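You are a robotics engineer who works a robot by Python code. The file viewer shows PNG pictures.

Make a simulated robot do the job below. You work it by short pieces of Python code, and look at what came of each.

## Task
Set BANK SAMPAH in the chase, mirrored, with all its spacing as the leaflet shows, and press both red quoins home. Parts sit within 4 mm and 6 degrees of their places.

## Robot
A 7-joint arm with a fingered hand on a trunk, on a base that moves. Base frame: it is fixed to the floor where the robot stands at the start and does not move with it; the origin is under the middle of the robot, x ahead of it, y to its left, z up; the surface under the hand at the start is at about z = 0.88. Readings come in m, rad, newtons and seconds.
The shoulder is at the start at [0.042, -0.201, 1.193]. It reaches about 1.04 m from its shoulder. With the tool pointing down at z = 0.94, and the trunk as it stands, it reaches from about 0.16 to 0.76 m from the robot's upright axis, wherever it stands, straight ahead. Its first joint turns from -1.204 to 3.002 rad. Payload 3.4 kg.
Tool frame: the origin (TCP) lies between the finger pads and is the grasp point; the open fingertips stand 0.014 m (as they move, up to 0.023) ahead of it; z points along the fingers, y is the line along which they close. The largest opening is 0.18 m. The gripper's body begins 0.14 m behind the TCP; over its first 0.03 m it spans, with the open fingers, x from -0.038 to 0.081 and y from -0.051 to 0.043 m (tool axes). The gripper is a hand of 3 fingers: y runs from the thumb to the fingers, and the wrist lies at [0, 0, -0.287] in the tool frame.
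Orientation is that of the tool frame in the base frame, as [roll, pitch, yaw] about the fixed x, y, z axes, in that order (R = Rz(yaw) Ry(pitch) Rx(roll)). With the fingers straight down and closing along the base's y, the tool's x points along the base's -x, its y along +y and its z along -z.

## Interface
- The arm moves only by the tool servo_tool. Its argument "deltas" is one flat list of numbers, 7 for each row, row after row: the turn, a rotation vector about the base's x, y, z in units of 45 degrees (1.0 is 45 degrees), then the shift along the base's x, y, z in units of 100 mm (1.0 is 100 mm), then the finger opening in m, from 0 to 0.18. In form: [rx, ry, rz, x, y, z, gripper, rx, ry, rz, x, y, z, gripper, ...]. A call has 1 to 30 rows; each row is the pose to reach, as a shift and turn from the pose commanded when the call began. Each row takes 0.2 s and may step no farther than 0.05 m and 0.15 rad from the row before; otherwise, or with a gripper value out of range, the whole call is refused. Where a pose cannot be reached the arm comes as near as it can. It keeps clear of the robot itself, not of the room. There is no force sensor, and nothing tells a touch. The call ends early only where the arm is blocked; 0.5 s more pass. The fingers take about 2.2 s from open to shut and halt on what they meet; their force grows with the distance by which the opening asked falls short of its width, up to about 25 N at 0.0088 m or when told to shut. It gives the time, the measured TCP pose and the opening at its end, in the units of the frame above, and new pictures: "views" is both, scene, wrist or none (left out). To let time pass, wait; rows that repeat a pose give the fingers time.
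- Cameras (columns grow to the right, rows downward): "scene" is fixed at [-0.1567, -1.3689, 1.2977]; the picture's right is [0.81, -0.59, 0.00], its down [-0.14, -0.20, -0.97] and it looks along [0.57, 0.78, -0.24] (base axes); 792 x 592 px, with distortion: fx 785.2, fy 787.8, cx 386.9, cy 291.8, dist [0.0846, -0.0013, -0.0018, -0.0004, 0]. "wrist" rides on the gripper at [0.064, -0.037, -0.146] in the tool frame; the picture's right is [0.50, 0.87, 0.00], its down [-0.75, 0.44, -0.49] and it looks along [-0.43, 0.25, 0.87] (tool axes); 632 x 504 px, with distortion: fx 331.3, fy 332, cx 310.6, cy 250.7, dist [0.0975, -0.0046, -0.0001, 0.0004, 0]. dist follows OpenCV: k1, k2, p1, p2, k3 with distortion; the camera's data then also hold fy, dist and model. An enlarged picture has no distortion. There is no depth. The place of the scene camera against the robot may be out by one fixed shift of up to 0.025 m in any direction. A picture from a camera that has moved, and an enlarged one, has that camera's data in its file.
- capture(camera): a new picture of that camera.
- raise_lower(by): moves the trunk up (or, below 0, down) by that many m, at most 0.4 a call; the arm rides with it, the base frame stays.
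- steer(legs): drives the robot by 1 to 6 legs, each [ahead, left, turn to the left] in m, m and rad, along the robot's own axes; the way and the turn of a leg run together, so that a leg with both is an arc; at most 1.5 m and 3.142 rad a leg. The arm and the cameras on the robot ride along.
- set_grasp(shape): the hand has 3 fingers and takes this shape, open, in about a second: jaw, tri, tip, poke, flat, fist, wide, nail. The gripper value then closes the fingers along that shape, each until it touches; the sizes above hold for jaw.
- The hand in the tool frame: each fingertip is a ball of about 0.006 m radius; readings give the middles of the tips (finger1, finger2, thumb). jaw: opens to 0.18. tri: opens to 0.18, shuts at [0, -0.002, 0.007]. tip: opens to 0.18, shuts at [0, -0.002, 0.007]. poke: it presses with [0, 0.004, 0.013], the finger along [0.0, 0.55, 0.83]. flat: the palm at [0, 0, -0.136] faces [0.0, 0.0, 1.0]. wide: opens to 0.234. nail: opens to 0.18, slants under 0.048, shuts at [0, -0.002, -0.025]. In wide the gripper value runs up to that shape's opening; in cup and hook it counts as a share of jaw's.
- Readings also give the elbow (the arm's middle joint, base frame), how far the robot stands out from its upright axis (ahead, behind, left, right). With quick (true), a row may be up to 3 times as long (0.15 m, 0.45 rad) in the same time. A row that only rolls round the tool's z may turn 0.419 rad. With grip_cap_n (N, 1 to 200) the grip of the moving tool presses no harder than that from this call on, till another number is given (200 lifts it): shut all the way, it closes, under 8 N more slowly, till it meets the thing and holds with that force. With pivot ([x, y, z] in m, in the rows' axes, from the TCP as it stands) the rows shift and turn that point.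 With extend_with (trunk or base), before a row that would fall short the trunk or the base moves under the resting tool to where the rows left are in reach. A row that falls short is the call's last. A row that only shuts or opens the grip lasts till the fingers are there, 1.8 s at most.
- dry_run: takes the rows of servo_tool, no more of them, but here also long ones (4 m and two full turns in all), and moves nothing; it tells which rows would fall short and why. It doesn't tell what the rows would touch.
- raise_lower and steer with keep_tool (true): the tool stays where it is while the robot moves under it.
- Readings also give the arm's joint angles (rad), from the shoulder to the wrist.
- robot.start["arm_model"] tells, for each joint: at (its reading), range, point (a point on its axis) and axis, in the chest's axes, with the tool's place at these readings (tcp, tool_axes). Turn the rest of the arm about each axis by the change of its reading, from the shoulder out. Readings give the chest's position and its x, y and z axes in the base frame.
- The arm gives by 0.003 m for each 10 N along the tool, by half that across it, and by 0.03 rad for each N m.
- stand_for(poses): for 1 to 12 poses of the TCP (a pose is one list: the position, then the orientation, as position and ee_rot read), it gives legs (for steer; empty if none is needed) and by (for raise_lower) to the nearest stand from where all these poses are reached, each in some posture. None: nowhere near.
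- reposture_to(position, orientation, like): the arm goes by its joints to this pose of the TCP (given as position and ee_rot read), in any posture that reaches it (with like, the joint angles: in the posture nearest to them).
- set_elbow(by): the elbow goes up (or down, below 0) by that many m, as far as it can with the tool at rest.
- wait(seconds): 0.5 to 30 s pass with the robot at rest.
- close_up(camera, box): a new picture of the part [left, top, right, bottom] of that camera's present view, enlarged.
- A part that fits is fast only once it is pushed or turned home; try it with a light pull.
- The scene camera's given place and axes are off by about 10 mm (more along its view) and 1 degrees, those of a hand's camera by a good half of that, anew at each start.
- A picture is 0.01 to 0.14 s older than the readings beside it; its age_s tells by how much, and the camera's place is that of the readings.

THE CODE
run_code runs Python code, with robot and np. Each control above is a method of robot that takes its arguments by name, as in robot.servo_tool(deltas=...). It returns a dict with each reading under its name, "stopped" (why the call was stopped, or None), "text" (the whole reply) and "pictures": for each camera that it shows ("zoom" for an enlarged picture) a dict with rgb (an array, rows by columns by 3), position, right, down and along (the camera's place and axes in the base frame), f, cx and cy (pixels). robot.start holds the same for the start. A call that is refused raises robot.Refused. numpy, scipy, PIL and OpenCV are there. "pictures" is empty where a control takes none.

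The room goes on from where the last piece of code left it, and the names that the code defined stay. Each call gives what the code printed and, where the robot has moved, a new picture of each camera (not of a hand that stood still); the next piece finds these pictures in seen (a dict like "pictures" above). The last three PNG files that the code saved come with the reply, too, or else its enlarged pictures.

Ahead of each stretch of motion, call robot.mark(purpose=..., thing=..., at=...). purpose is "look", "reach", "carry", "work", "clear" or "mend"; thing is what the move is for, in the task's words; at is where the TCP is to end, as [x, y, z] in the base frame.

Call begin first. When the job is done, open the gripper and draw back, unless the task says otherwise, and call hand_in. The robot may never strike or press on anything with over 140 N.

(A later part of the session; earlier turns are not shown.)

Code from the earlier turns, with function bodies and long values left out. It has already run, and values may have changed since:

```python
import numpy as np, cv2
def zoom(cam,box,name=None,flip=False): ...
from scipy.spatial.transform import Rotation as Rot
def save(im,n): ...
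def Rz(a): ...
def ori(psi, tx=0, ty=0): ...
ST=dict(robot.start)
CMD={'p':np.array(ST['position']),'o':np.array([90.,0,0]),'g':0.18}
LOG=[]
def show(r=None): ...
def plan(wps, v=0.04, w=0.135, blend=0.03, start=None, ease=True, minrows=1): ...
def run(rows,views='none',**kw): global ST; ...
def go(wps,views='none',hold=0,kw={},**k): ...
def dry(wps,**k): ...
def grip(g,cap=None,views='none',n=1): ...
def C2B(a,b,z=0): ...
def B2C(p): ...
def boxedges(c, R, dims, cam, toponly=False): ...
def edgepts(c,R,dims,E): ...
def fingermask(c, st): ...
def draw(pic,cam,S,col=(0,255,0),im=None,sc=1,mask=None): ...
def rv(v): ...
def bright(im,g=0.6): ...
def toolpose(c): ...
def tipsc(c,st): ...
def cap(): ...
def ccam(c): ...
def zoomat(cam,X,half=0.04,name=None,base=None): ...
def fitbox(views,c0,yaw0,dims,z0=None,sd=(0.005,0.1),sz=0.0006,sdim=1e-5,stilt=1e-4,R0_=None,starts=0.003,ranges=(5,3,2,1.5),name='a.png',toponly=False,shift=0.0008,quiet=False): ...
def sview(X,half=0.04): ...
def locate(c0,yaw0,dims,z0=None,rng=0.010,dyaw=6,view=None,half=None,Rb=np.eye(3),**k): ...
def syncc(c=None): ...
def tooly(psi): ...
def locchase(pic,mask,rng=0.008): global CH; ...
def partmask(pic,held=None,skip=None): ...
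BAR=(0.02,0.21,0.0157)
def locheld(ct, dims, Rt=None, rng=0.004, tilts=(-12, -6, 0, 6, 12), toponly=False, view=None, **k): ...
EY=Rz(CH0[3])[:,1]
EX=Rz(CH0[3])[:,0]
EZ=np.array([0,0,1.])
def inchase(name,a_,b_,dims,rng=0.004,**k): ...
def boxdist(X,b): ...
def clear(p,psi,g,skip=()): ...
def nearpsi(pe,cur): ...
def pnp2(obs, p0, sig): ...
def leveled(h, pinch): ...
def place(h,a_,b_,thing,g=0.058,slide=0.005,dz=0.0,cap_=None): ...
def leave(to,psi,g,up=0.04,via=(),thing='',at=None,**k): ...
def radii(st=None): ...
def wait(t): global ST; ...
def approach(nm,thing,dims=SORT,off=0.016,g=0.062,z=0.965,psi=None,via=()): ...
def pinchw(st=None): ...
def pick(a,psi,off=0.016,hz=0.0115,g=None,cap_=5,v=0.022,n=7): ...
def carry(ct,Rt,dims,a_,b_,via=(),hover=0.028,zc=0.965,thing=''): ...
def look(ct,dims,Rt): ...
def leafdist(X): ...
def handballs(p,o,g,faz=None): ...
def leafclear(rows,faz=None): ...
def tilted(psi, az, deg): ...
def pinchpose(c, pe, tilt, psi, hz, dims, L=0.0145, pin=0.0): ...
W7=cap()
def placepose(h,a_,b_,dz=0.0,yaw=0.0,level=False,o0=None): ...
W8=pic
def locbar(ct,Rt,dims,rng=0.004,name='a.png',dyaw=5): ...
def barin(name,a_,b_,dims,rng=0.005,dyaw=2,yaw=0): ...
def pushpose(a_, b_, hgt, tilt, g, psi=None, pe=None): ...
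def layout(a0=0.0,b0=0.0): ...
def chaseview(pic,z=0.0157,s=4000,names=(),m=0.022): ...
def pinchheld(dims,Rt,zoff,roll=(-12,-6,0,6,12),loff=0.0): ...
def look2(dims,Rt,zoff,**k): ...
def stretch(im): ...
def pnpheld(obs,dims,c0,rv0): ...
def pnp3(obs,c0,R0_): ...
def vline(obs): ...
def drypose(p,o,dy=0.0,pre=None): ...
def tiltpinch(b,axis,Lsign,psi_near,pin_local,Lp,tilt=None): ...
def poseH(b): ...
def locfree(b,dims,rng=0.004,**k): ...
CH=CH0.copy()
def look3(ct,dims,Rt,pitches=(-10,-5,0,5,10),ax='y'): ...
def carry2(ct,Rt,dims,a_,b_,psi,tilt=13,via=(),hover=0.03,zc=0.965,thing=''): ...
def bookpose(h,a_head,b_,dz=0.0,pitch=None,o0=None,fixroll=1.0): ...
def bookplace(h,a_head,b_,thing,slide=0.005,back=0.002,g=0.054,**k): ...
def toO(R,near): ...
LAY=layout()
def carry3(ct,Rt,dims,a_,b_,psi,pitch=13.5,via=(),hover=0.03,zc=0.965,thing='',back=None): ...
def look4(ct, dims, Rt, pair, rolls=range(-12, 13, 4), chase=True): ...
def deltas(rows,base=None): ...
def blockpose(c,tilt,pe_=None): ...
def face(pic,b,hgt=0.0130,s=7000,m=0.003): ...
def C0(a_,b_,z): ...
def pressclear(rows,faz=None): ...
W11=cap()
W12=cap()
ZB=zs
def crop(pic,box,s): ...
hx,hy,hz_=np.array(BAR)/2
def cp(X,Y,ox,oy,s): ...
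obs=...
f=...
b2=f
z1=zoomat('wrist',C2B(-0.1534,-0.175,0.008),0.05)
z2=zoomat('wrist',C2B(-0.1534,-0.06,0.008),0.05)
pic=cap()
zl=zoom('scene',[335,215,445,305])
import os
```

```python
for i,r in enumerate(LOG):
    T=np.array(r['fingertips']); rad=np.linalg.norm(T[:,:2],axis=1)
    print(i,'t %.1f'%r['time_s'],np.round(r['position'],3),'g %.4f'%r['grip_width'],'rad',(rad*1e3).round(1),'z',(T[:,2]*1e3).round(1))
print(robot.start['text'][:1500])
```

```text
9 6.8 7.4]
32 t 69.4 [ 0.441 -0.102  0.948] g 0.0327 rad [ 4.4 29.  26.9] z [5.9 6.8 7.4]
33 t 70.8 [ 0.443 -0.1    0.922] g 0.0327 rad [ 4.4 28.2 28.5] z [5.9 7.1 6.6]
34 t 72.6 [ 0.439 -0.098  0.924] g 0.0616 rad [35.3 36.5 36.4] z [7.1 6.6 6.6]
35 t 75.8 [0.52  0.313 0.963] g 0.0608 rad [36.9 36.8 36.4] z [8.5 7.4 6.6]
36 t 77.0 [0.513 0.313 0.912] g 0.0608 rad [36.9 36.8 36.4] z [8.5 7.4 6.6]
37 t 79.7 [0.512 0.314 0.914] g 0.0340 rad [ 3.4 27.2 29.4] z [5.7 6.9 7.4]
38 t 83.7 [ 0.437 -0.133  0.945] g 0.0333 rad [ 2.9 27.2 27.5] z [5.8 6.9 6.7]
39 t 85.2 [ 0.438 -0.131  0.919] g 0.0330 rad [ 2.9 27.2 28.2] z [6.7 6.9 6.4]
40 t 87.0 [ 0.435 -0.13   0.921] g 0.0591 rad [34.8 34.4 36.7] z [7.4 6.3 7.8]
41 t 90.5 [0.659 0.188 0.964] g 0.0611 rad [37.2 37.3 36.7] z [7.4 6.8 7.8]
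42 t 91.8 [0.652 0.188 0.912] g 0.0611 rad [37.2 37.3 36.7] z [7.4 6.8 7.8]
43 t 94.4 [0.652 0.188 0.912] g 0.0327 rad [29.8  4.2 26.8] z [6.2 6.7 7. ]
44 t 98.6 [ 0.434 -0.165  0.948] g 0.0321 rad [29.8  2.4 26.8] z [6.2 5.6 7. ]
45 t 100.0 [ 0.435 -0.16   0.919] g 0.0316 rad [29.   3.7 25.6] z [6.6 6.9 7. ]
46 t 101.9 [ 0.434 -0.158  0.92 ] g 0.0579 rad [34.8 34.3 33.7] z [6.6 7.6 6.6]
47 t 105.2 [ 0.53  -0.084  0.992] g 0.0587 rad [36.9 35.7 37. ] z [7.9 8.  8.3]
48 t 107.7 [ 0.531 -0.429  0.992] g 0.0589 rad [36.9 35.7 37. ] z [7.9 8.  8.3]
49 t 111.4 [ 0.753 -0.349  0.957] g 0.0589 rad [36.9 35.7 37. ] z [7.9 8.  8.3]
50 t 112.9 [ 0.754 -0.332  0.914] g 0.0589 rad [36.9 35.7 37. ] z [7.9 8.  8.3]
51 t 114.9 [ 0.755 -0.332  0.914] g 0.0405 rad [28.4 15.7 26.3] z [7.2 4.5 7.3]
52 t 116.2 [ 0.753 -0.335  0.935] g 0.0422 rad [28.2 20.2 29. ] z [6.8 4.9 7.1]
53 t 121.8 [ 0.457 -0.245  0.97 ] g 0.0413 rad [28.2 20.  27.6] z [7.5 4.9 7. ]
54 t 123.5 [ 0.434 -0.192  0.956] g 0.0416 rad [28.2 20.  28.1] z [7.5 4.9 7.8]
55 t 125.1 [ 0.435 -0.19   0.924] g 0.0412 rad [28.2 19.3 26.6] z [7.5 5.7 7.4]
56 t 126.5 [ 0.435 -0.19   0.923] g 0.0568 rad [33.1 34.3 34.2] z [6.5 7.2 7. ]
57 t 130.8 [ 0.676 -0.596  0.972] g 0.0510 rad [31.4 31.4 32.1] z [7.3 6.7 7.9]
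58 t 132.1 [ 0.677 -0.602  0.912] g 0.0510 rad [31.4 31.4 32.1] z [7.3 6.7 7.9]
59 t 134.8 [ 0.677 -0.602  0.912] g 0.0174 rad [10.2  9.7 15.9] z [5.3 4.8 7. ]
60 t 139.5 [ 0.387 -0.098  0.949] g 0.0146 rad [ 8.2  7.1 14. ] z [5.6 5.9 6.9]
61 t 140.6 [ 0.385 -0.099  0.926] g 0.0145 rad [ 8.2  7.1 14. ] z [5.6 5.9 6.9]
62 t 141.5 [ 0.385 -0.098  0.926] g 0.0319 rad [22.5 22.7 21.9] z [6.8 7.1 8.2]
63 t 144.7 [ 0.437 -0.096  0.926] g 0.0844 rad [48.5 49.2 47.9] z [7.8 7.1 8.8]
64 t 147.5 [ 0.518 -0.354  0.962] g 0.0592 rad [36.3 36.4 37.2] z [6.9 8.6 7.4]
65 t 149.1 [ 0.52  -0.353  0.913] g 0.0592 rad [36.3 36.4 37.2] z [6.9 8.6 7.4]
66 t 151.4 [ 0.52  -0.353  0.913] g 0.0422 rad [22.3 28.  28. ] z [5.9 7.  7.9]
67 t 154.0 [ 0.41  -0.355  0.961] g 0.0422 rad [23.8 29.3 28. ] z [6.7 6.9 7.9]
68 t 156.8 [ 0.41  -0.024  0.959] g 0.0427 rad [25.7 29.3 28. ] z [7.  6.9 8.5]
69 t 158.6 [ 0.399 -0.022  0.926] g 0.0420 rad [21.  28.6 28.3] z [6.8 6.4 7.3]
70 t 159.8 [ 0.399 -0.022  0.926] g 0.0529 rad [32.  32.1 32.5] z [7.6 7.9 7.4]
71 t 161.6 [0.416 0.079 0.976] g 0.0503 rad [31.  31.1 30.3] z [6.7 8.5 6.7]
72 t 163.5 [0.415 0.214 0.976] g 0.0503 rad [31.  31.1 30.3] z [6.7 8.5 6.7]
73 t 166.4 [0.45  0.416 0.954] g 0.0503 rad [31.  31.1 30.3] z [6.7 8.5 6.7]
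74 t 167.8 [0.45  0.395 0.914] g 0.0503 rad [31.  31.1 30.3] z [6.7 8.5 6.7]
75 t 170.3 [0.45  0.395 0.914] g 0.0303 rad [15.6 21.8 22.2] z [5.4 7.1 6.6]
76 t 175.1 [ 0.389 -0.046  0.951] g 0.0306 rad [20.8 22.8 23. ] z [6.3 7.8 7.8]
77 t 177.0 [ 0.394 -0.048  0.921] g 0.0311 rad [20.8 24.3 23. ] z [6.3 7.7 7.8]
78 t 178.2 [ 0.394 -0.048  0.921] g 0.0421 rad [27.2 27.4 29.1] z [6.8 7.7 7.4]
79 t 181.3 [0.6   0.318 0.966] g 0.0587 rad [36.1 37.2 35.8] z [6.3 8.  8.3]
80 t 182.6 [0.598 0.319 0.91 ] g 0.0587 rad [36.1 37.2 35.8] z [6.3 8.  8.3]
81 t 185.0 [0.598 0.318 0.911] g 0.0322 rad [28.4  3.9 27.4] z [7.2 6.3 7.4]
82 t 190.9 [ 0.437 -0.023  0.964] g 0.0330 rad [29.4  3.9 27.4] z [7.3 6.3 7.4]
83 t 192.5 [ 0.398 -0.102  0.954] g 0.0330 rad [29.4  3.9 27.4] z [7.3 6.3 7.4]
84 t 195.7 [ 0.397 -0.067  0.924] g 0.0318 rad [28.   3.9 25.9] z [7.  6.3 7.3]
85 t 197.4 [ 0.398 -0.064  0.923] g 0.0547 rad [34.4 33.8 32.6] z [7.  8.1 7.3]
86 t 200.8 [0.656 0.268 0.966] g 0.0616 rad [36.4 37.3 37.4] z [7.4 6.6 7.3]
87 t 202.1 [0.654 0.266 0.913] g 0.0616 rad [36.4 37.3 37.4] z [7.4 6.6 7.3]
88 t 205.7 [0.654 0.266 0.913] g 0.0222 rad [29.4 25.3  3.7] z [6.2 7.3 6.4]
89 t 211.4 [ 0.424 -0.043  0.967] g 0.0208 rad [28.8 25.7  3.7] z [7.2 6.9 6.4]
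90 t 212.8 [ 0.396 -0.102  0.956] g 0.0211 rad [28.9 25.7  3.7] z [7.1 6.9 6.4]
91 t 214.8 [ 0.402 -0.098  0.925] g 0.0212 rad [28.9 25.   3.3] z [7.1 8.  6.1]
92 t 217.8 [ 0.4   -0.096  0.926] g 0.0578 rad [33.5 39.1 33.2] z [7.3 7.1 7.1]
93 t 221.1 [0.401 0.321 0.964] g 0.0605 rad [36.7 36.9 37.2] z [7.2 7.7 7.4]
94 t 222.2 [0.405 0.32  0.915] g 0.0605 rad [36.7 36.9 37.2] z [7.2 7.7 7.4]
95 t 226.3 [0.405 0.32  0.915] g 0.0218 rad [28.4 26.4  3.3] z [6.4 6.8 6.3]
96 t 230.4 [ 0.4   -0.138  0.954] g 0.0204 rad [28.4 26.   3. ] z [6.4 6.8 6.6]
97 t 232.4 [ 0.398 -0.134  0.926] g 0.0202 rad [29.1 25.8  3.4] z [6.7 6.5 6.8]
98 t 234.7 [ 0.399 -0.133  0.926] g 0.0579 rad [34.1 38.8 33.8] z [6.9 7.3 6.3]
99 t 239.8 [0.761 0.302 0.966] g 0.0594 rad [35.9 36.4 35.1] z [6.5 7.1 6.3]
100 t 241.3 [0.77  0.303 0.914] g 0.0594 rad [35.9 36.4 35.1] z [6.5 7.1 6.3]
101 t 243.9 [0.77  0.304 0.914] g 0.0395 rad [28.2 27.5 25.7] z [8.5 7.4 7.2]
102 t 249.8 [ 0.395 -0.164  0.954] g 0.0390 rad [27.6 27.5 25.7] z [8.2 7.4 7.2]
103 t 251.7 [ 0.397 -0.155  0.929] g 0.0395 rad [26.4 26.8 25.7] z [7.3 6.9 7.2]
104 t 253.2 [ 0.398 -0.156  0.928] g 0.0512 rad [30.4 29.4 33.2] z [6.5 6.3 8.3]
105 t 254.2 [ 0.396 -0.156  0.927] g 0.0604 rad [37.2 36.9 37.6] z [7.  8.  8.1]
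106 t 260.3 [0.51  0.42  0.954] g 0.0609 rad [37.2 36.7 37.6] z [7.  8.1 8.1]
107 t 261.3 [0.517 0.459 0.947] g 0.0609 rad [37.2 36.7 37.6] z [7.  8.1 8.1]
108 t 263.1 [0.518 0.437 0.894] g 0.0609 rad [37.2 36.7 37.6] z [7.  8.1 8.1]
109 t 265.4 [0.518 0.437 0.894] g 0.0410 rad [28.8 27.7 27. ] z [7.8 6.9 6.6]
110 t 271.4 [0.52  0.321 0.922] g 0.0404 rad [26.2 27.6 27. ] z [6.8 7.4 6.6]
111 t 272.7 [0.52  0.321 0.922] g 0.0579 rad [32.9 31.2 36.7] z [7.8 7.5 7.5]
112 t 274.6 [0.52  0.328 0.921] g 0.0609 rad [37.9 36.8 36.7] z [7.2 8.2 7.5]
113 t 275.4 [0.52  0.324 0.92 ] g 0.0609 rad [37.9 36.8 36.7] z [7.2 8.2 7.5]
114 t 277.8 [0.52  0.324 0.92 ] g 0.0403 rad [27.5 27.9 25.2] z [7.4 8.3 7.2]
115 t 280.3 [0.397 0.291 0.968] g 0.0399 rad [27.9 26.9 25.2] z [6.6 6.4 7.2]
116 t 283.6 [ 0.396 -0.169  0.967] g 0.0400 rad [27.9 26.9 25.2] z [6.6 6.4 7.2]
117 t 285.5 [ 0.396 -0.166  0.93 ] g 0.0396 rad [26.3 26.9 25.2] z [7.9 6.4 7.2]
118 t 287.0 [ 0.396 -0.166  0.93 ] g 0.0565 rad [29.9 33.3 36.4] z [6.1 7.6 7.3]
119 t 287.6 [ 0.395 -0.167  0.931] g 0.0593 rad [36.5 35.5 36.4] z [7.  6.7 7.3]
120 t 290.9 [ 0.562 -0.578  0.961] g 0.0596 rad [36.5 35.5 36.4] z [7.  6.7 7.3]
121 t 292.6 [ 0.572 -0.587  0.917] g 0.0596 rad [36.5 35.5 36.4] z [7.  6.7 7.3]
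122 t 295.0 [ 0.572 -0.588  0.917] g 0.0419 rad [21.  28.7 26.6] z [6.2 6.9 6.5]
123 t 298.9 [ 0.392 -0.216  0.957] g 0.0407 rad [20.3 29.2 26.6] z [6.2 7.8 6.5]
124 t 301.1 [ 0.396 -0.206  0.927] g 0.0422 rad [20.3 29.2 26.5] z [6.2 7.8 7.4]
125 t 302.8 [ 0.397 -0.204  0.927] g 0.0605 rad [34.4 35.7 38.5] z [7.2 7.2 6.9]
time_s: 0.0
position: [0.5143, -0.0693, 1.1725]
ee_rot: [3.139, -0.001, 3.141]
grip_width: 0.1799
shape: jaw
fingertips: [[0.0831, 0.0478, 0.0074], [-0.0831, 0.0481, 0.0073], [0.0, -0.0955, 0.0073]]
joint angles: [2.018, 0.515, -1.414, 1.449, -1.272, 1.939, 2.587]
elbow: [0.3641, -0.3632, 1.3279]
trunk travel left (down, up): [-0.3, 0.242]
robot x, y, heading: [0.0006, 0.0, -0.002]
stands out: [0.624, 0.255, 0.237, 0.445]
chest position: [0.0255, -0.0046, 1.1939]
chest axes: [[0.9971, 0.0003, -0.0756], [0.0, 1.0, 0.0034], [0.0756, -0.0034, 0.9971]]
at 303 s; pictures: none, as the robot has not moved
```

```python
for i,r in enumerate(LOG[:20]):
    T=np.array(r['fingertips']); rad=np.linalg.norm(T[:,:2],axis=1)
    print(i,'t %.1f'%r['time_s'],np.round(r['position'],4),'g %.4f'%r['grip_width'],'rad',(rad*1e3).round(1),'z',(T[:,2]*1e3).round(1), np.round(r['ee_rot'],2))
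```

```text
0 t 4.0 [ 0.369  -0.4215  1.0008] g 0.0554 rad [34.4 34.4 33.5] z [6.7 7.1 7.7] [-3.14  0.   -1.6 ]
1 t 5.4 [ 0.3693 -0.427   0.9119] g 0.0512 rad [31.7 31.5 31.8] z [7.3 6.6 6.7] [ 3.14 -0.   -1.6 ]
2 t 7.0 [ 0.3693 -0.4269  0.9121] g 0.0232 rad [14.1 19.8 22.2] z [7.3 8.2 8. ] [ 3.14 -0.   -1.61]
3 t 10.3 [ 0.4821 -0.0965  0.9449] g 0.0218 rad [ 7.   9.2 22.5] z [4.8 4.4 6.6] [-3.14  0.   -1.61]
4 t 12.0 [ 0.4753 -0.1019  0.9242] g 0.0245 rad [ 7.9 10.4 20. ] z [4.9 4.5 4.7] [-3.12  0.03 -1.56]
5 t 13.2 [ 0.4774 -0.102   0.9257] g 0.0213 rad [ 7.9 10.4 19.5] z [4.9 4.5 6.5] [-3.14  0.02 -1.54]
6 t 14.8 [ 0.4787 -0.103   0.9252] g 0.0470 rad [29.  29.2 29.2] z [7.6 7.5 7.4] [-3.14  0.02 -1.54]
7 t 17.2 [ 0.5582 -0.2891  1.0209] g 0.0678 rad [39.3 39.5 39.8] z [7.2 7.  6.9] [ 3.14  0.   -2.53]
8 t 19.2 [ 0.5567 -0.4406  1.0195] g 0.0678 rad [39.3 39.5 39.8] z [7.2 7.  6.9] [-3.14  0.   -2.53]
9 t 22.0 [ 0.7611 -0.4443  0.9568] g 0.0664 rad [39.5 39.5 38.4] z [8.2 7.  6.6] [-3.14 -0.   -2.74]
10 t 23.3 [ 0.766  -0.4336  0.9104] g 0.0664 rad [39.5 39.5 38.4] z [8.2 7.  6.6] [ 3.14  0.   -2.76]
11 t 24.9 [ 0.7659 -0.4339  0.9102] g 0.0415 rad [28.5 26.  22.6] z [7.4 7.2 6.5] [ 3.14  0.   -2.76]
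12 t 28.6 [ 0.4411 -0.3751  0.9555] g 0.0401 rad [28.  26.3 22.6] z [7.4 7.  6.5] [-3.14 -0.    3.11]
13 t 31.1 [ 0.4407 -0.0315  0.9545] g 0.0417 rad [28.  26.3 22.6] z [7.4 7.  6.5] [ 3.14 -0.01  3.11]
14 t 32.4 [ 0.4433 -0.0196  0.9175] g 0.0416 rad [27.3 25.8 22.9] z [6.3 6.7 6.1] [-3.14  0.    3.1 ]
15 t 34.1 [ 0.4411 -0.0182  0.9178] g 0.0558 rad [33.9 32.6 35.3] z [8.6 6.9 7.6] [-3.14  0.    3.1 ]
16 t 36.4 [0.5216 0.2216 1.0182] g 0.0634 rad [37.6 37.7 38.6] z [7.9 7.4 7.2] [ 3.14  0.   -2.8 ]
17 t 38.1 [0.5523 0.2459 0.9148] g 0.0634 rad [37.6 37.7 38.6] z [7.9 7.4 7.2] [ 3.14  0.   -2.88]
18 t 39.6 [0.5525 0.2458 0.9148] g 0.0375 rad [15.3 30.4 28.6] z [8.1 8.9 8.3] [ 3.14  0.   -2.88]
19 t 44.0 [ 0.4421 -0.0673  0.9497] g 0.0332 rad [ 4.8 24.8 24.2] z [4.1 6.1 6.2] [-3.14  0.   -1.08]
at 303 s; pictures: none, as the robot has not moved
```

```python
for i in [2,3,4,5,59,60,61,11,12,101,102,114,122,123]:
    T=np.array(LOG[i]['fingertips'])*1e3; print(i,T.round(1).tolist(),'dy %.1f'%((T[0,1]+T[1,1])/2-T[2,1]),'pinch %.1f'%(pinchw(LOG[i])*1e3))
print(LOG[2]['text'])
```

```text
2 [[11.1, 8.7, 7.3], [-17.3, 9.6, 8.2], [-0.6, -22.2, 8.0]] dy 31.3 pinch 35.9
3 [[4.5, 5.4, 4.8], [-7.7, 5.0, 4.4], [-0.3, -22.5, 6.6]] dy 27.7 pinch 28.5
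4 [[1.8, 7.7, 4.9], [-7.2, 7.5, 4.5], [0.1, -20.0, 4.7]] dy 27.6 pinch 28.5
5 [[1.8, 7.7, 4.9], [-7.2, 7.5, 4.5], [0.2, -19.5, 6.5]] dy 27.1 pinch 28.0
59 [[8.3, 6.0, 5.3], [-7.4, 6.2, 4.8], [0.4, -15.9, 7.0]] dy 22.0 pinch 23.3
60 [[6.0, 5.6, 5.6], [-5.0, 5.1, 5.9], [-0.3, -14.0, 6.9]] dy 19.4 pinch 20.6
61 [[6.0, 5.6, 5.6], [-5.0, 5.1, 5.9], [-0.3, -14.0, 6.9]] dy 19.4 pinch 20.6
11 [[25.5, 12.8, 7.4], [-23.0, 12.2, 7.2], [0.1, -22.6, 6.5]] dy 35.1 pinch 48.5
12 [[24.4, 13.8, 7.4], [-22.8, 13.1, 7.0], [0.1, -22.6, 6.5]] dy 36.0 pinch 47.2
101 [[24.9, 13.3, 8.5], [-23.3, 14.7, 7.4], [0.0, -25.7, 7.2]] dy 39.7 pinch 48.2
102 [[24.1, 13.4, 8.2], [-23.3, 14.7, 7.4], [0.0, -25.7, 7.2]] dy 39.8 pinch 47.4
114 [[23.7, 13.9, 7.4], [-24.5, 13.4, 8.3], [0.0, -25.2, 7.2]] dy 38.8 pinch 48.2
122 [[17.8, 11.1, 6.2], [-23.9, 15.9, 6.9], [-0.3, -26.6, 6.5]] dy 40.1 pinch 48.6
123 [[17.9, 9.5, 6.2], [-23.9, 16.8, 7.8], [-0.3, -26.6, 6.5]] dy 39.8 pinch 49.4
time_s: 7.0
position: [0.3693, -0.4269, 0.9121]
ee_rot: [3.139, -0.002, -1.606]
grip_width: 0.0232
shape: jaw
fingertips: [[0.0111, 0.0087, 0.0073], [-0.0173, 0.0096, 0.0082], [-0.0006, -0.0222, 0.008]]
joint angles: [1.754, 1.62, -1.651, 2.018, -1.569, 1.606, 0.431]
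elbow: [0.0547, -0.586, 1.1925]
joints allow a turn about the tool's z of: [2.443, -3.316]
trunk travel left (down, up): [-0.3, 0.242]
robot x, y, heading: [0.0006, 0.0, -0.002]
stands out: [0.444, 0.256, 0.237, 0.662]
chest position: [0.0226, -0.0064, 1.1942]
chest axes: [[0.9973, 0.0004, -0.0734], [0.0, 1.0, 0.0061], [0.0734, -0.0061, 0.9973]]
at 303 s; pictures: none, as the robot has not moved
```

```python
def bargrasp(b,side=1,hz=0.0095,yoff=-0.0055,near=None,ax=0):
    # tool y along the bar's local axis ax (times side), tool z down through its top
    y=side*b['R'][:,ax]; z=-b['R'][:,2]; R=np.c_[np.cross(y,z),y,z]
    X=b['c']+b['R'][:,2]*(hz-b['dims'][2]/2)
    return X-yoff*y-0.0072*z,toO(R,CMD['o'][0] if near is None else near)
pg,og=bargrasp(b2); print(pg,og)
syncc(); s=CMD['p'].copy(); zt=ori(*og)[:,2]
ph=pg-0.05*zt
wp=[(s+[0,0,0.045],CMD['o'].copy(),None),(np.array([0.42,-0.56,0.975]),og,0.05),(ph,og,0.05)]
rows=plan(wp,blend=[0.02,0.05]); print(len(rows))
pressclear(plan(wp+[(pg,og,0.05)],blend=[0.02,0.05,0.01]),faz=0)
dry(wp+[(pg,og,0.05)],blend=[0.02,0.05,0.01])
```

```text
[ 0.4189 -0.6291  0.9056] [253.8688  13.2892  -3.5498]
14
press clearance (np.float64(0.0039), 'camera', 3, array([  0.419,  -0.632,   0.918, 253.869]))
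every row is in reach
fingertips at the last pose, as now bent (base frame): [[0.443, -0.651, 0.893], [0.385, -0.635, 0.897], [0.43, -0.591, 0.908]]
at 303 s; pictures: scene, wrist
```

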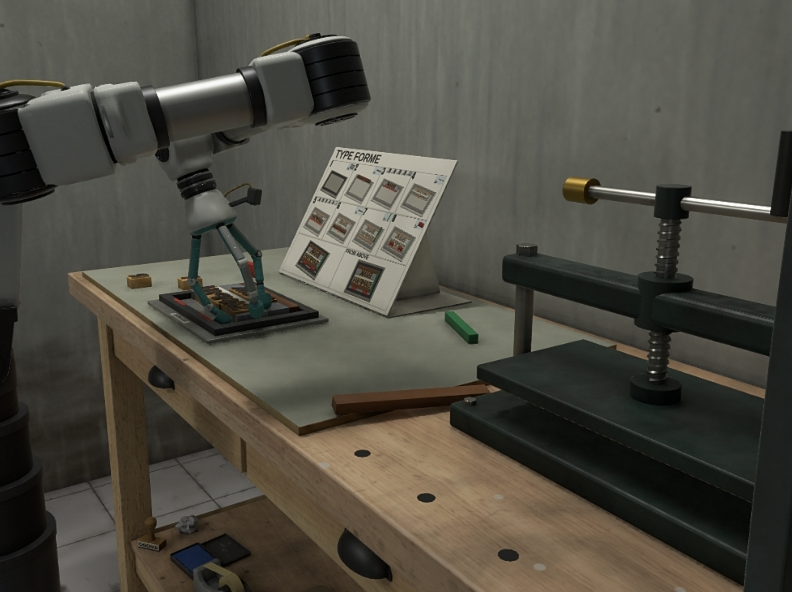

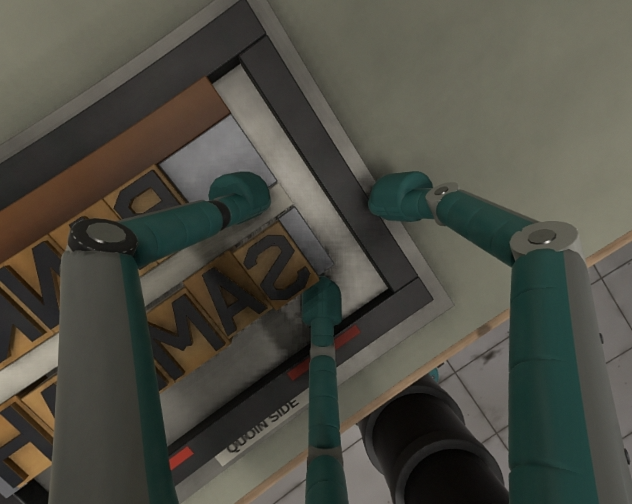

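```python
def regrasp(b,o,hz,yoff):
    R=ori(*o); X=b['c']+b['R'][:,2]*(hz-b['dims'][2]/2); return X-yoff*R[:,1]-0.0072*R[:,2]
og=np.array([253.9,10,1.0]); pg=regrasp(b2,og,0.0095,-0.0055); zt=ori(*og)[:,2]
ph=pg+np.array([0,0,0.045])
wp=[(s+[0,0,0.05],CMD['o'].copy(),None),(np.array([0.41,-0.57,0.975]),og,0.05),(ph,og,0.05)]
cl=pressclear(plan(wp+[(pg,og,0.05)],blend=[0.02,0.05,0.01]),faz=0)
assert cl>0.012
robot.mark(purpose='reach',thing='second brown bar',at=[float(x) for x in pg])
go(wp,views='both',blend=[0.02,0.05]); show()
pic=cap(); f=fitbox([(pic,fingermask(pic,ST))],b2['c'],0,BAR,R0_=b2['R'],stilt=0.02,sz=0.001,starts=0.002,ranges=(4,2.5,2,1.5))
save(draw(pic,ccam(pic),edgepts(f['c'],f['R'],BAR,boxedges(f['c'],f['R'],BAR,pic['position'])),sc=1.5),'a.png')
```

```text
press clearance (np.float64(0.0124), 'finger30', 1, array([  0.419,  -0.629,   0.906, 253.9  ]))
t 306.2 p [ 0.4198 -0.6273  0.9492] psi 254.0 z [ 0.069  0.164 -0.984] g 0.0511 stop None
  tips [[0.0271, 0.0159, 0.0073], [-0.0285, 0.0166, 0.0072], [-0.0002, -0.0324, 0.0069]] 
  q [1.794, 1.621, -1.672, 1.724, -1.421, 1.546, -1.189] elbow [0.0511, -0.7334, 1.2064] base [0.0023, -0.1464, 0.002] chest [0.02, -0.1563, 1.2057]
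fit c [ 0.4198 -0.6234  0.8974] yaw -0.1 tilt [-0.4  0.2] dims [0.02   0.21   0.0157] frac 0.84 moved [-0.0008 -0.0015 -0.0008] shifts []
at 306 s; pictures: scene, wrist, a.png
```

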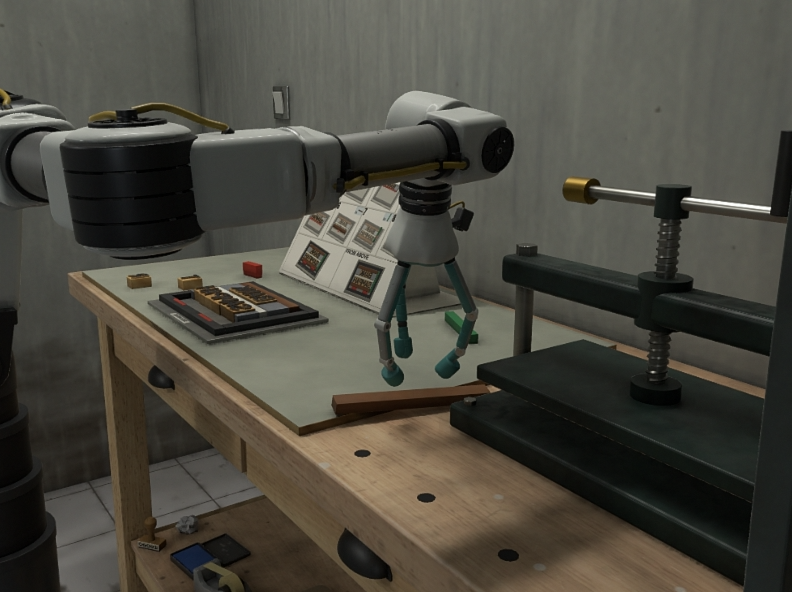

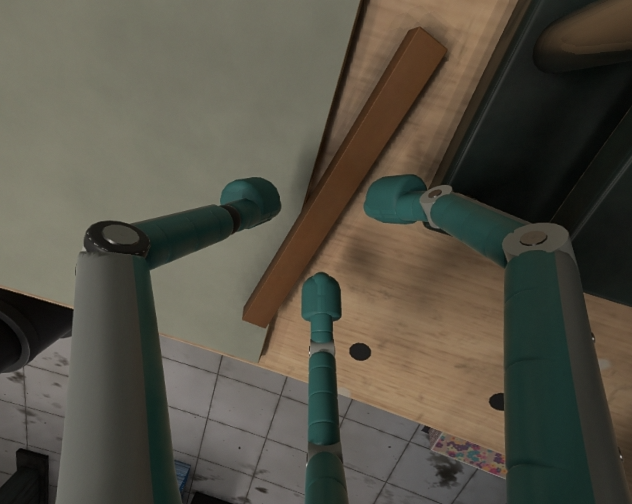

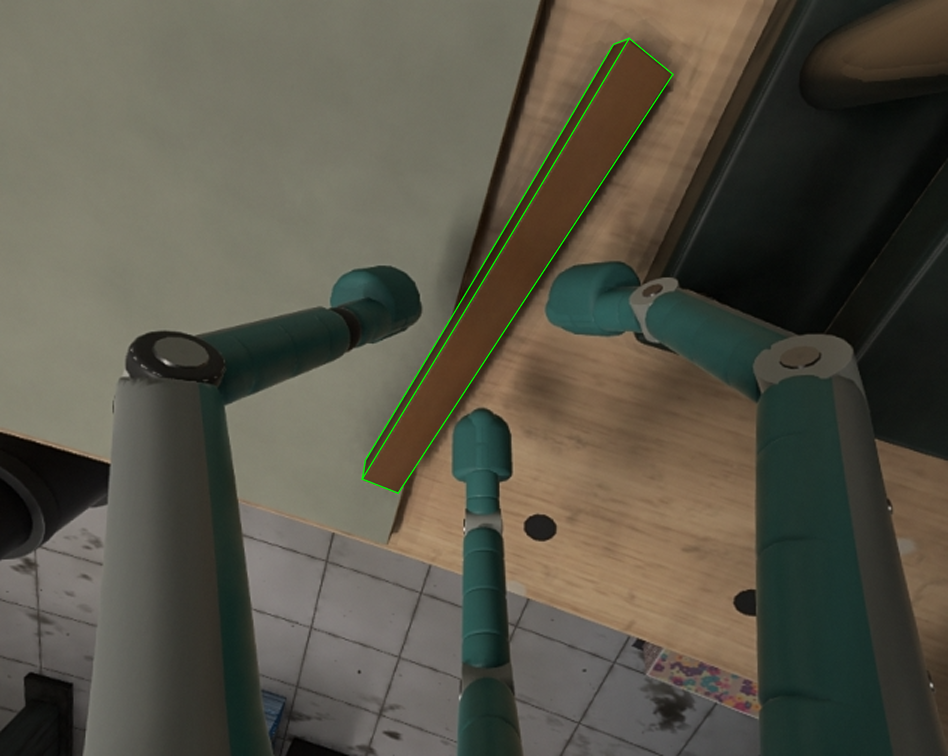

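```python
b2=f; og=np.array([253.8,10.5,0.5]); pg=regrasp(b2,og,0.0095,-0.0055); print(pg)
syncc(); go([(pg+[0,0,0.02],og,0.05),(pg,og,0.05)],v=0.02,blend=0.01)
grip(0.020,6,'both',n=6); show(); print(radii())
hb=locbar((b2['c']-pg)@ori(*og),ori(*og).T@b2['R'],BAR)
print('tips in bar',((tipsc(cap(),ST)-hb['c'])@hb['R']).round(4))
```

```text
[ 0.4179 -0.6302  0.9051]
t 309.4 p [ 0.4182 -0.6281  0.9072] psi 253.9 z [ 0.058  0.171 -0.984] g 0.0228 stop None
  tips [[0.009, 0.0098, 0.0055], [-0.0097, 0.0101, 0.006], [0.0006, -0.0195, 0.0064]] 
  q [1.719, 1.62, -1.717, 1.712, -1.421, 1.44, -1.215] elbow [0.0486, -0.7366, 1.203] base [0.0023, -0.1463, 0.004] chest [0.02, -0.1566, 1.2057]
[0.0133 0.014  0.0195]
bar coarse 0.74 frac 0.84 in tool [ 0.0013 -0.005   0.0093] euler(base) [  -4.7    9.9 -106.4]
tips in bar [[ 0.0148  0.0074  0.0043]
 [ 0.0152 -0.0111  0.0022]
 [-0.0145 -0.0011  0.003 ]]
at 309 s; pictures: scene, wrist, a.png
```

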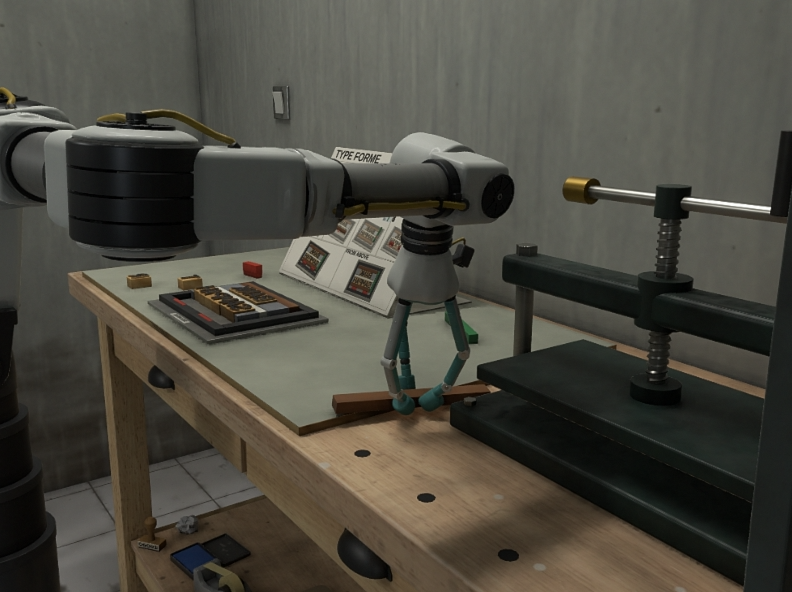

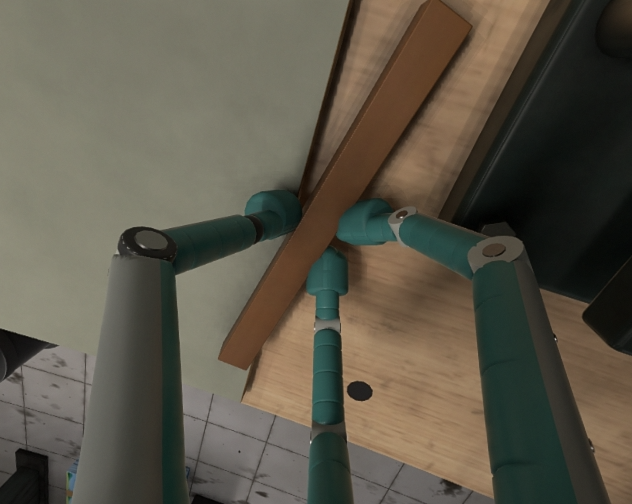

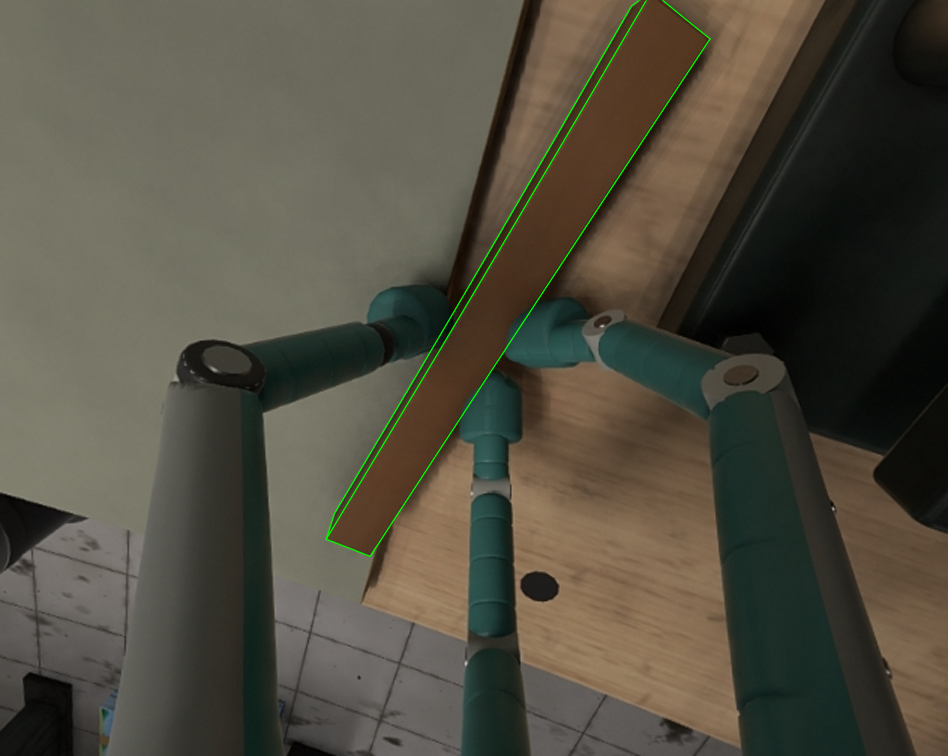

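```python
def barpose(h,a_far,b_left,zthumb,roll,pitch=0.0):
    # bar with its local x toward the near wall and lower by roll; pitch>0 lowers its left end
    Rc=Rz(np.pi)@Rot.from_euler('yx',[roll,pitch],degrees=True).as_matrix(); hd=np.array(BAR)/2
    K=np.array([(x,y,z) for x in(-1,1) for y in(-1,1) for z in(-1,1)])*hd@Rc.T
    Rtool=Rc@h['Rt'].T; T=(np.array(ST['fingertips'])-h['ct'])@Rtool.T
    c=np.array([a_far-K[:,0].max(),b_left-K[:,1].max(),zthumb-T[2,2]])
    print('centre',c.round(4),'tips',(T+c).round(4).tolist(),'\nbottom corners',(K+c)[::2].round(4).tolist())
    R2=Rz(CH[3])@Rtool; return C2B(*c)-R2@h['ct'],toO(R2,178)
p,o=barpose(hb,-0.1215,-0.002,0.0278,13); print(p,o)
syncc(); s=CMD['p'].copy(); o0=CMD['o'].copy()
first=plan([(s+[0,0,0.012],None,None)],v=0.006,ease=False); st=dict(p=first[-1,:3],o=first[-1,3:6],g=first[-1,6])
wp=[(s+[-0.003,0.012,0.06],None,None),(np.array([0.40,-0.50,0.97]),o0,None),(p+[0,-0.02,0.042],o,None),(p+0.022*EZ,o,None)]
rows=np.r_[first,plan(wp,blend=[0.025,0.05,0.02],start=st,v=0.035)]; print(len(rows)); pressclear(rows)
print(robot.dry_run(deltas=deltas(rows[:30]))['text'])
robot.mark(purpose='carry',thing='second brown bar',at=[float(x) for x in p])
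run(rows,'both'); show()
hb2=locbar(hb['ct'],hb['Rt'],BAR); print('tips in bar',((tipsc(cap(),ST)-hb2['c'])@hb2['R']).round(4))
```

```text
centre [-0.133  -0.107   0.0216] tips [[-0.1484, -0.1144, 0.0225], [-0.1483, -0.0959, 0.0203], [-0.1196, -0.1059, 0.0278]] 
bottom corners [[-0.1215, -0.002, 0.0162], [-0.1215, -0.212, 0.0162], [-0.141, -0.002, 0.0117], [-0.141, -0.212, 0.0117]]
[ 0.3577 -0.096   0.9289] [177.3575  13.6499   4.9097]
21
press clearance (np.float64(0.0152), 'finger30', 1, array([  0.418,  -0.629,   0.91 , 253.8  ]))
every row is in reach
fingertips at the last pose, as now bent (base frame): [[0.35, -0.105, 0.944], [0.351, -0.086, 0.942], [0.379, -0.097, 0.949]]
t 314.2 p [ 0.3587 -0.0961  0.9509] psi 178.7 z [ 0.23  -0.091 -0.969] g 0.0234 stop None
  tips [[0.0087, 0.0101, 0.0048], [-0.0095, 0.0081, 0.0048], [0.0006, -0.0195, 0.0064]] 
  q [1.674, 0.213, -1.531, 2.063, -1.71, 1.747, 1.861] elbow [0.4165, -0.3981, 1.2337] base [0.0023, -0.1464, 0.004] chest [0.0188, -0.1491, 1.2149]
bar coarse 0.75 frac 0.73 in tool [ 0.0026 -0.0052  0.0097] euler(base) [ -1.   12.2 177.8]
tips in bar [[ 0.0153  0.0058  0.0051]
 [ 0.0135 -0.0123  0.0033]
 [-0.0142 -0.0025  0.0034]]
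at 314 s; pictures: scene, wrist, a.png
```

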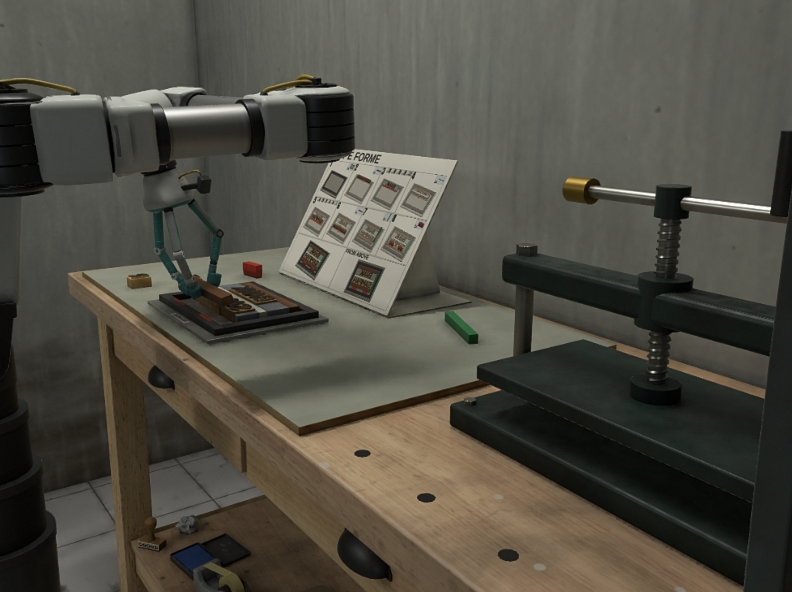

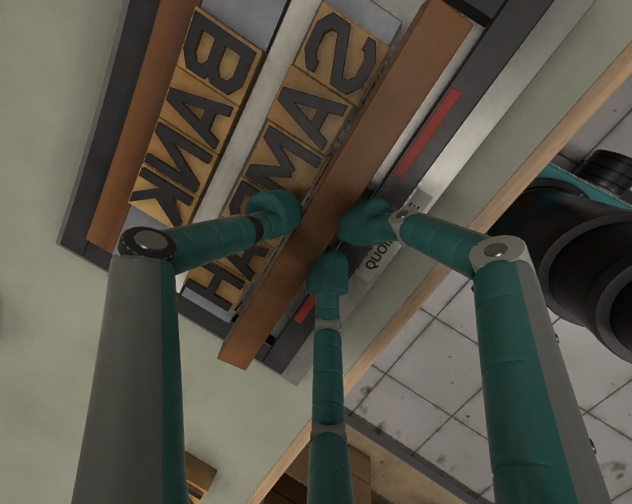

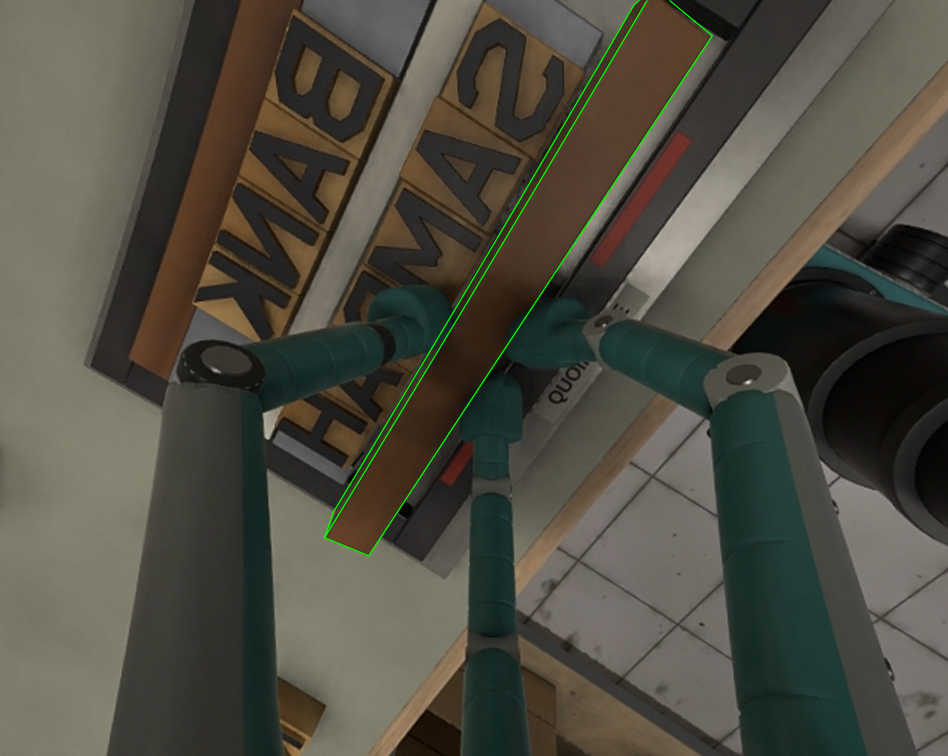

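```python
pic=cap(); locchase(pic,partmask(pic,hb2)); save(locchase.im,'a.png')
save(chaseview(pic,0.0157,names=list(LAY)[:16]),'b.png')
p,o=barpose(hb2,-0.1212,-0.0005,0.0272,13,pitch=3.5); print(p,o,CMD['o'])
print(B2C(hb2['c']))
```

```text
chase off [-0.0002 -0.      0.0001] yaw 0.12 frac 0.73 sd [0.0003 0.0004 0.0002]
centre [-0.1327 -0.1059  0.0208] tips [[-0.1488, -0.1116, 0.0227], [-0.1467, -0.0936, 0.0203], [-0.1196, -0.103, 0.0272]] 
bottom corners [[-0.1212, -0.0014, 0.009], [-0.1212, -0.211, 0.0219], [-0.1407, -0.0017, 0.0045], [-0.1407, -0.2113, 0.0174]]
[ 0.3581 -0.0926  0.9291] [177.6424  14.4678   9.311 ] [177.3575  13.6499   4.9097]
[-0.1324 -0.1093  0.0437]
at 314 s; pictures: a.png, b.png
```

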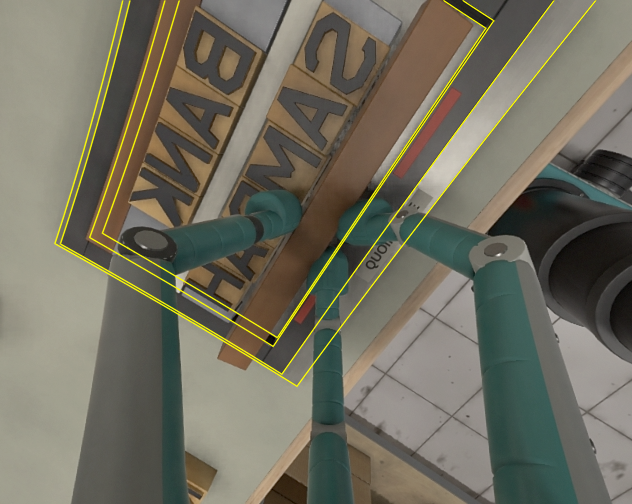

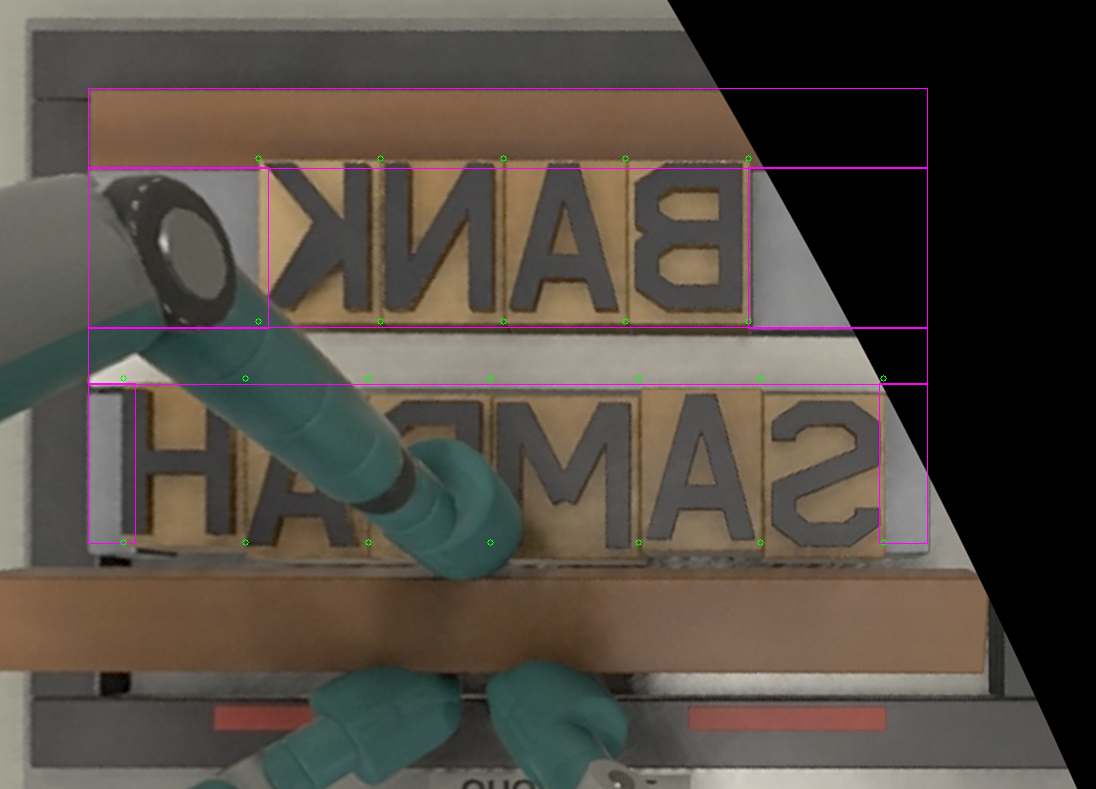

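```python
p,o=barpose(hb2,-0.1212,0.0003,0.0270,14,pitch=4.0); syncc()
off=-0.0055*EY-0.001*EX
r1=plan([(p+off+0.014*EZ,o,None),(p+off+0.0008*EZ,o,None)],v=0.009,blend=0.005); st=dict(p=r1[-1,:3],o=r1[-1,3:6],g=r1[-1,6])
run(np.r_[r1[:-1],plan([(p,o,None)],v=0.004,start=st)]); print('at',toolpose(cap())[0]-p)
hb3=locbar(hb2['ct'],hb2['Rt'],BAR,name='b.png'); print(B2C(hb3['c']))
```

```text
centre [-0.1328 -0.1051  0.0204] tips [[-0.1489, -0.1109, 0.0221], [-0.1467, -0.0929, 0.0195], [-0.1198, -0.1022, 0.027]] 
bottom corners [[-0.1212, -0.0008, 0.0079], [-0.1212, -0.2103, 0.0226], [-0.1406, -0.0011, 0.0031], [-0.1406, -0.2106, 0.0177]]
at [-0.0014 -0.0033  0.0006]
bar coarse 0.84 frac 0.87 in tool [ 0.001  -0.0049  0.0095] euler(base) [  5.5  13.7 179. ]
[-0.1344 -0.1071  0.0209]
at 316 s; pictures: scene, wrist, b.png
```

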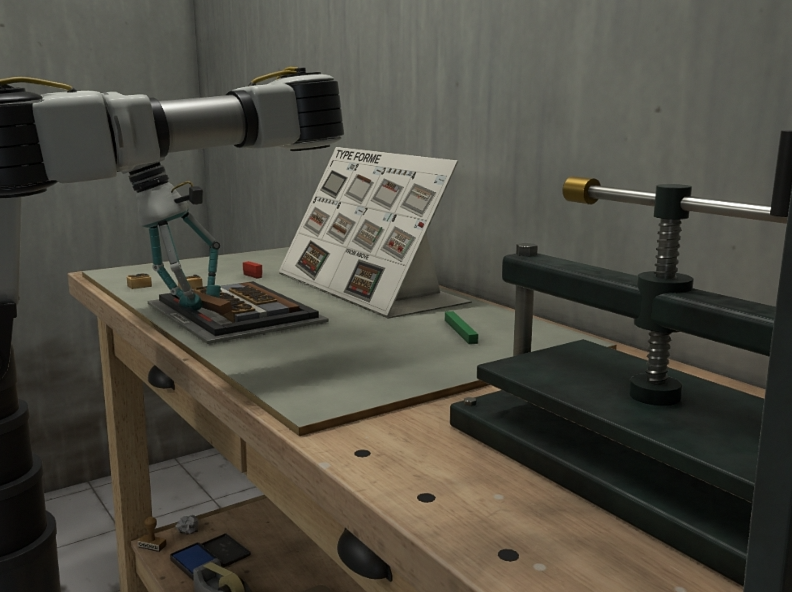

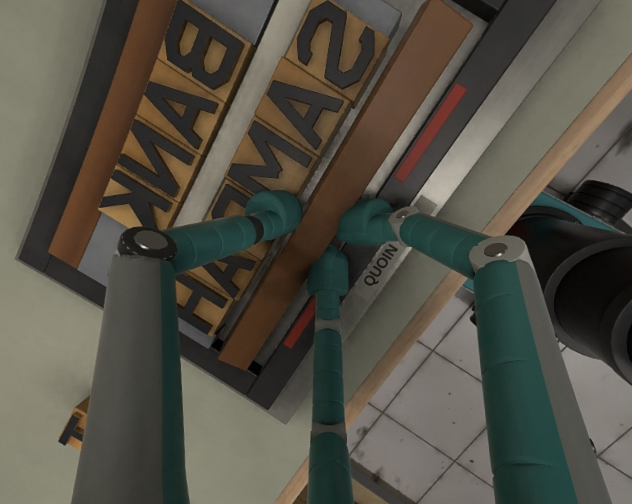

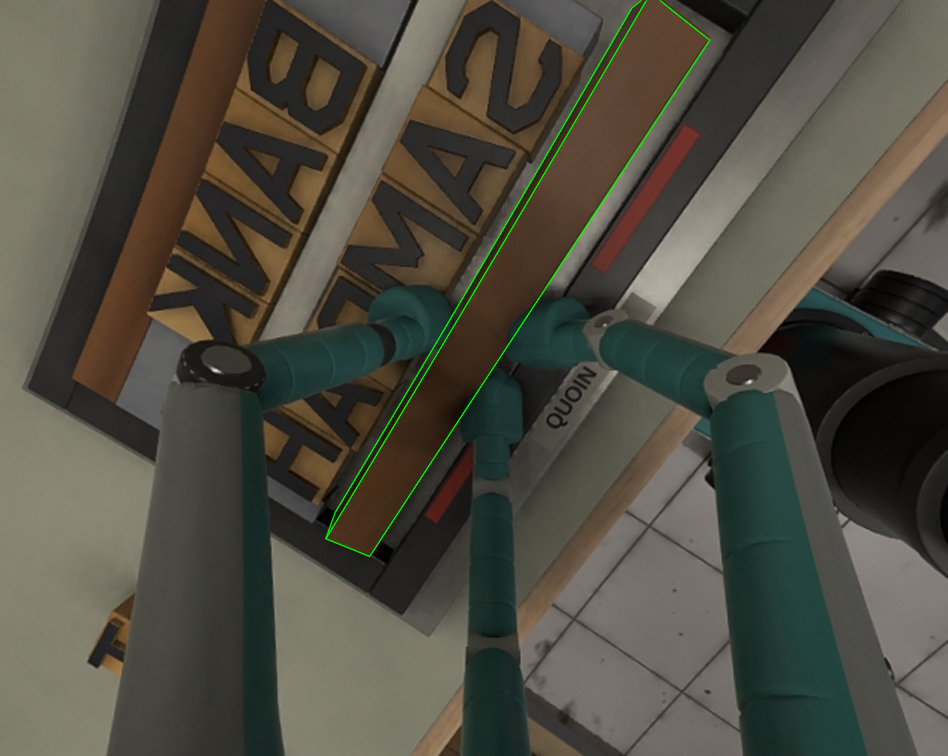

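```python
pic=cap(); locchase(pic,partmask(pic,hb3)); print(B2C(hb3['c']),np.degrees(CH[3])); show()
K=np.array([(x,y,z) for x in(-1,1) for y in(-1,1) for z in(-1,1)])*np.array(BAR)/2@hb3['R'].T+hb3['c']; print(B2C(K).round(4)); print('tips',B2C(tipsc(pic,ST)).round(4))
z=zoomat('wrist',C2B(-0.132,-0.003,0.012),0.035); save(bright(z['rgb'],0.6),'a.png')
zs=zoomat('scene',C2B(-0.132,-0.1,0.012),0.09); save(bright(zs['rgb'],0.7),'b.png')
```

```text
chase off [-0.0009  0.0001 -0.0004] yaw 0.14 frac 0.70 sd [0.0003 0.0003 0.0002]
[-0.1338 -0.1071  0.0215] -1.7775622728741505
t 315.9 p [ 0.3565 -0.0948  0.9278] psi 179.8 z [ 0.261 -0.186 -0.947] g 0.0235 stop None
  tips [[0.0087, 0.0101, 0.0048], [-0.0099, 0.0105, 0.0043], [0.0006, -0.0195, 0.0064]] 
  q [1.717, 0.113, -1.649, 2.009, -1.712, 1.737, 1.908] elbow [0.42, -0.3628, 1.2503] base [0.0023, -0.1465, 0.002] chest [0.0184, -0.1536, 1.2162]
[[-0.1212 -0.0032  0.0064]
 [-0.1249 -0.0017  0.0216]
 [-0.1231 -0.2123  0.026 ]
 [-0.1269 -0.2108  0.0412]
 [-0.1406 -0.0034  0.0017]
 [-0.1444 -0.002   0.0169]
 [-0.1426 -0.2125  0.0213]
 [-0.1463 -0.2111  0.0365]]
tips [[-0.1496 -0.1142  0.0233]
 [-0.1497 -0.0959  0.0204]
 [-0.1205 -0.1058  0.0281]]
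at 316 s; pictures: a.png, b.png
```

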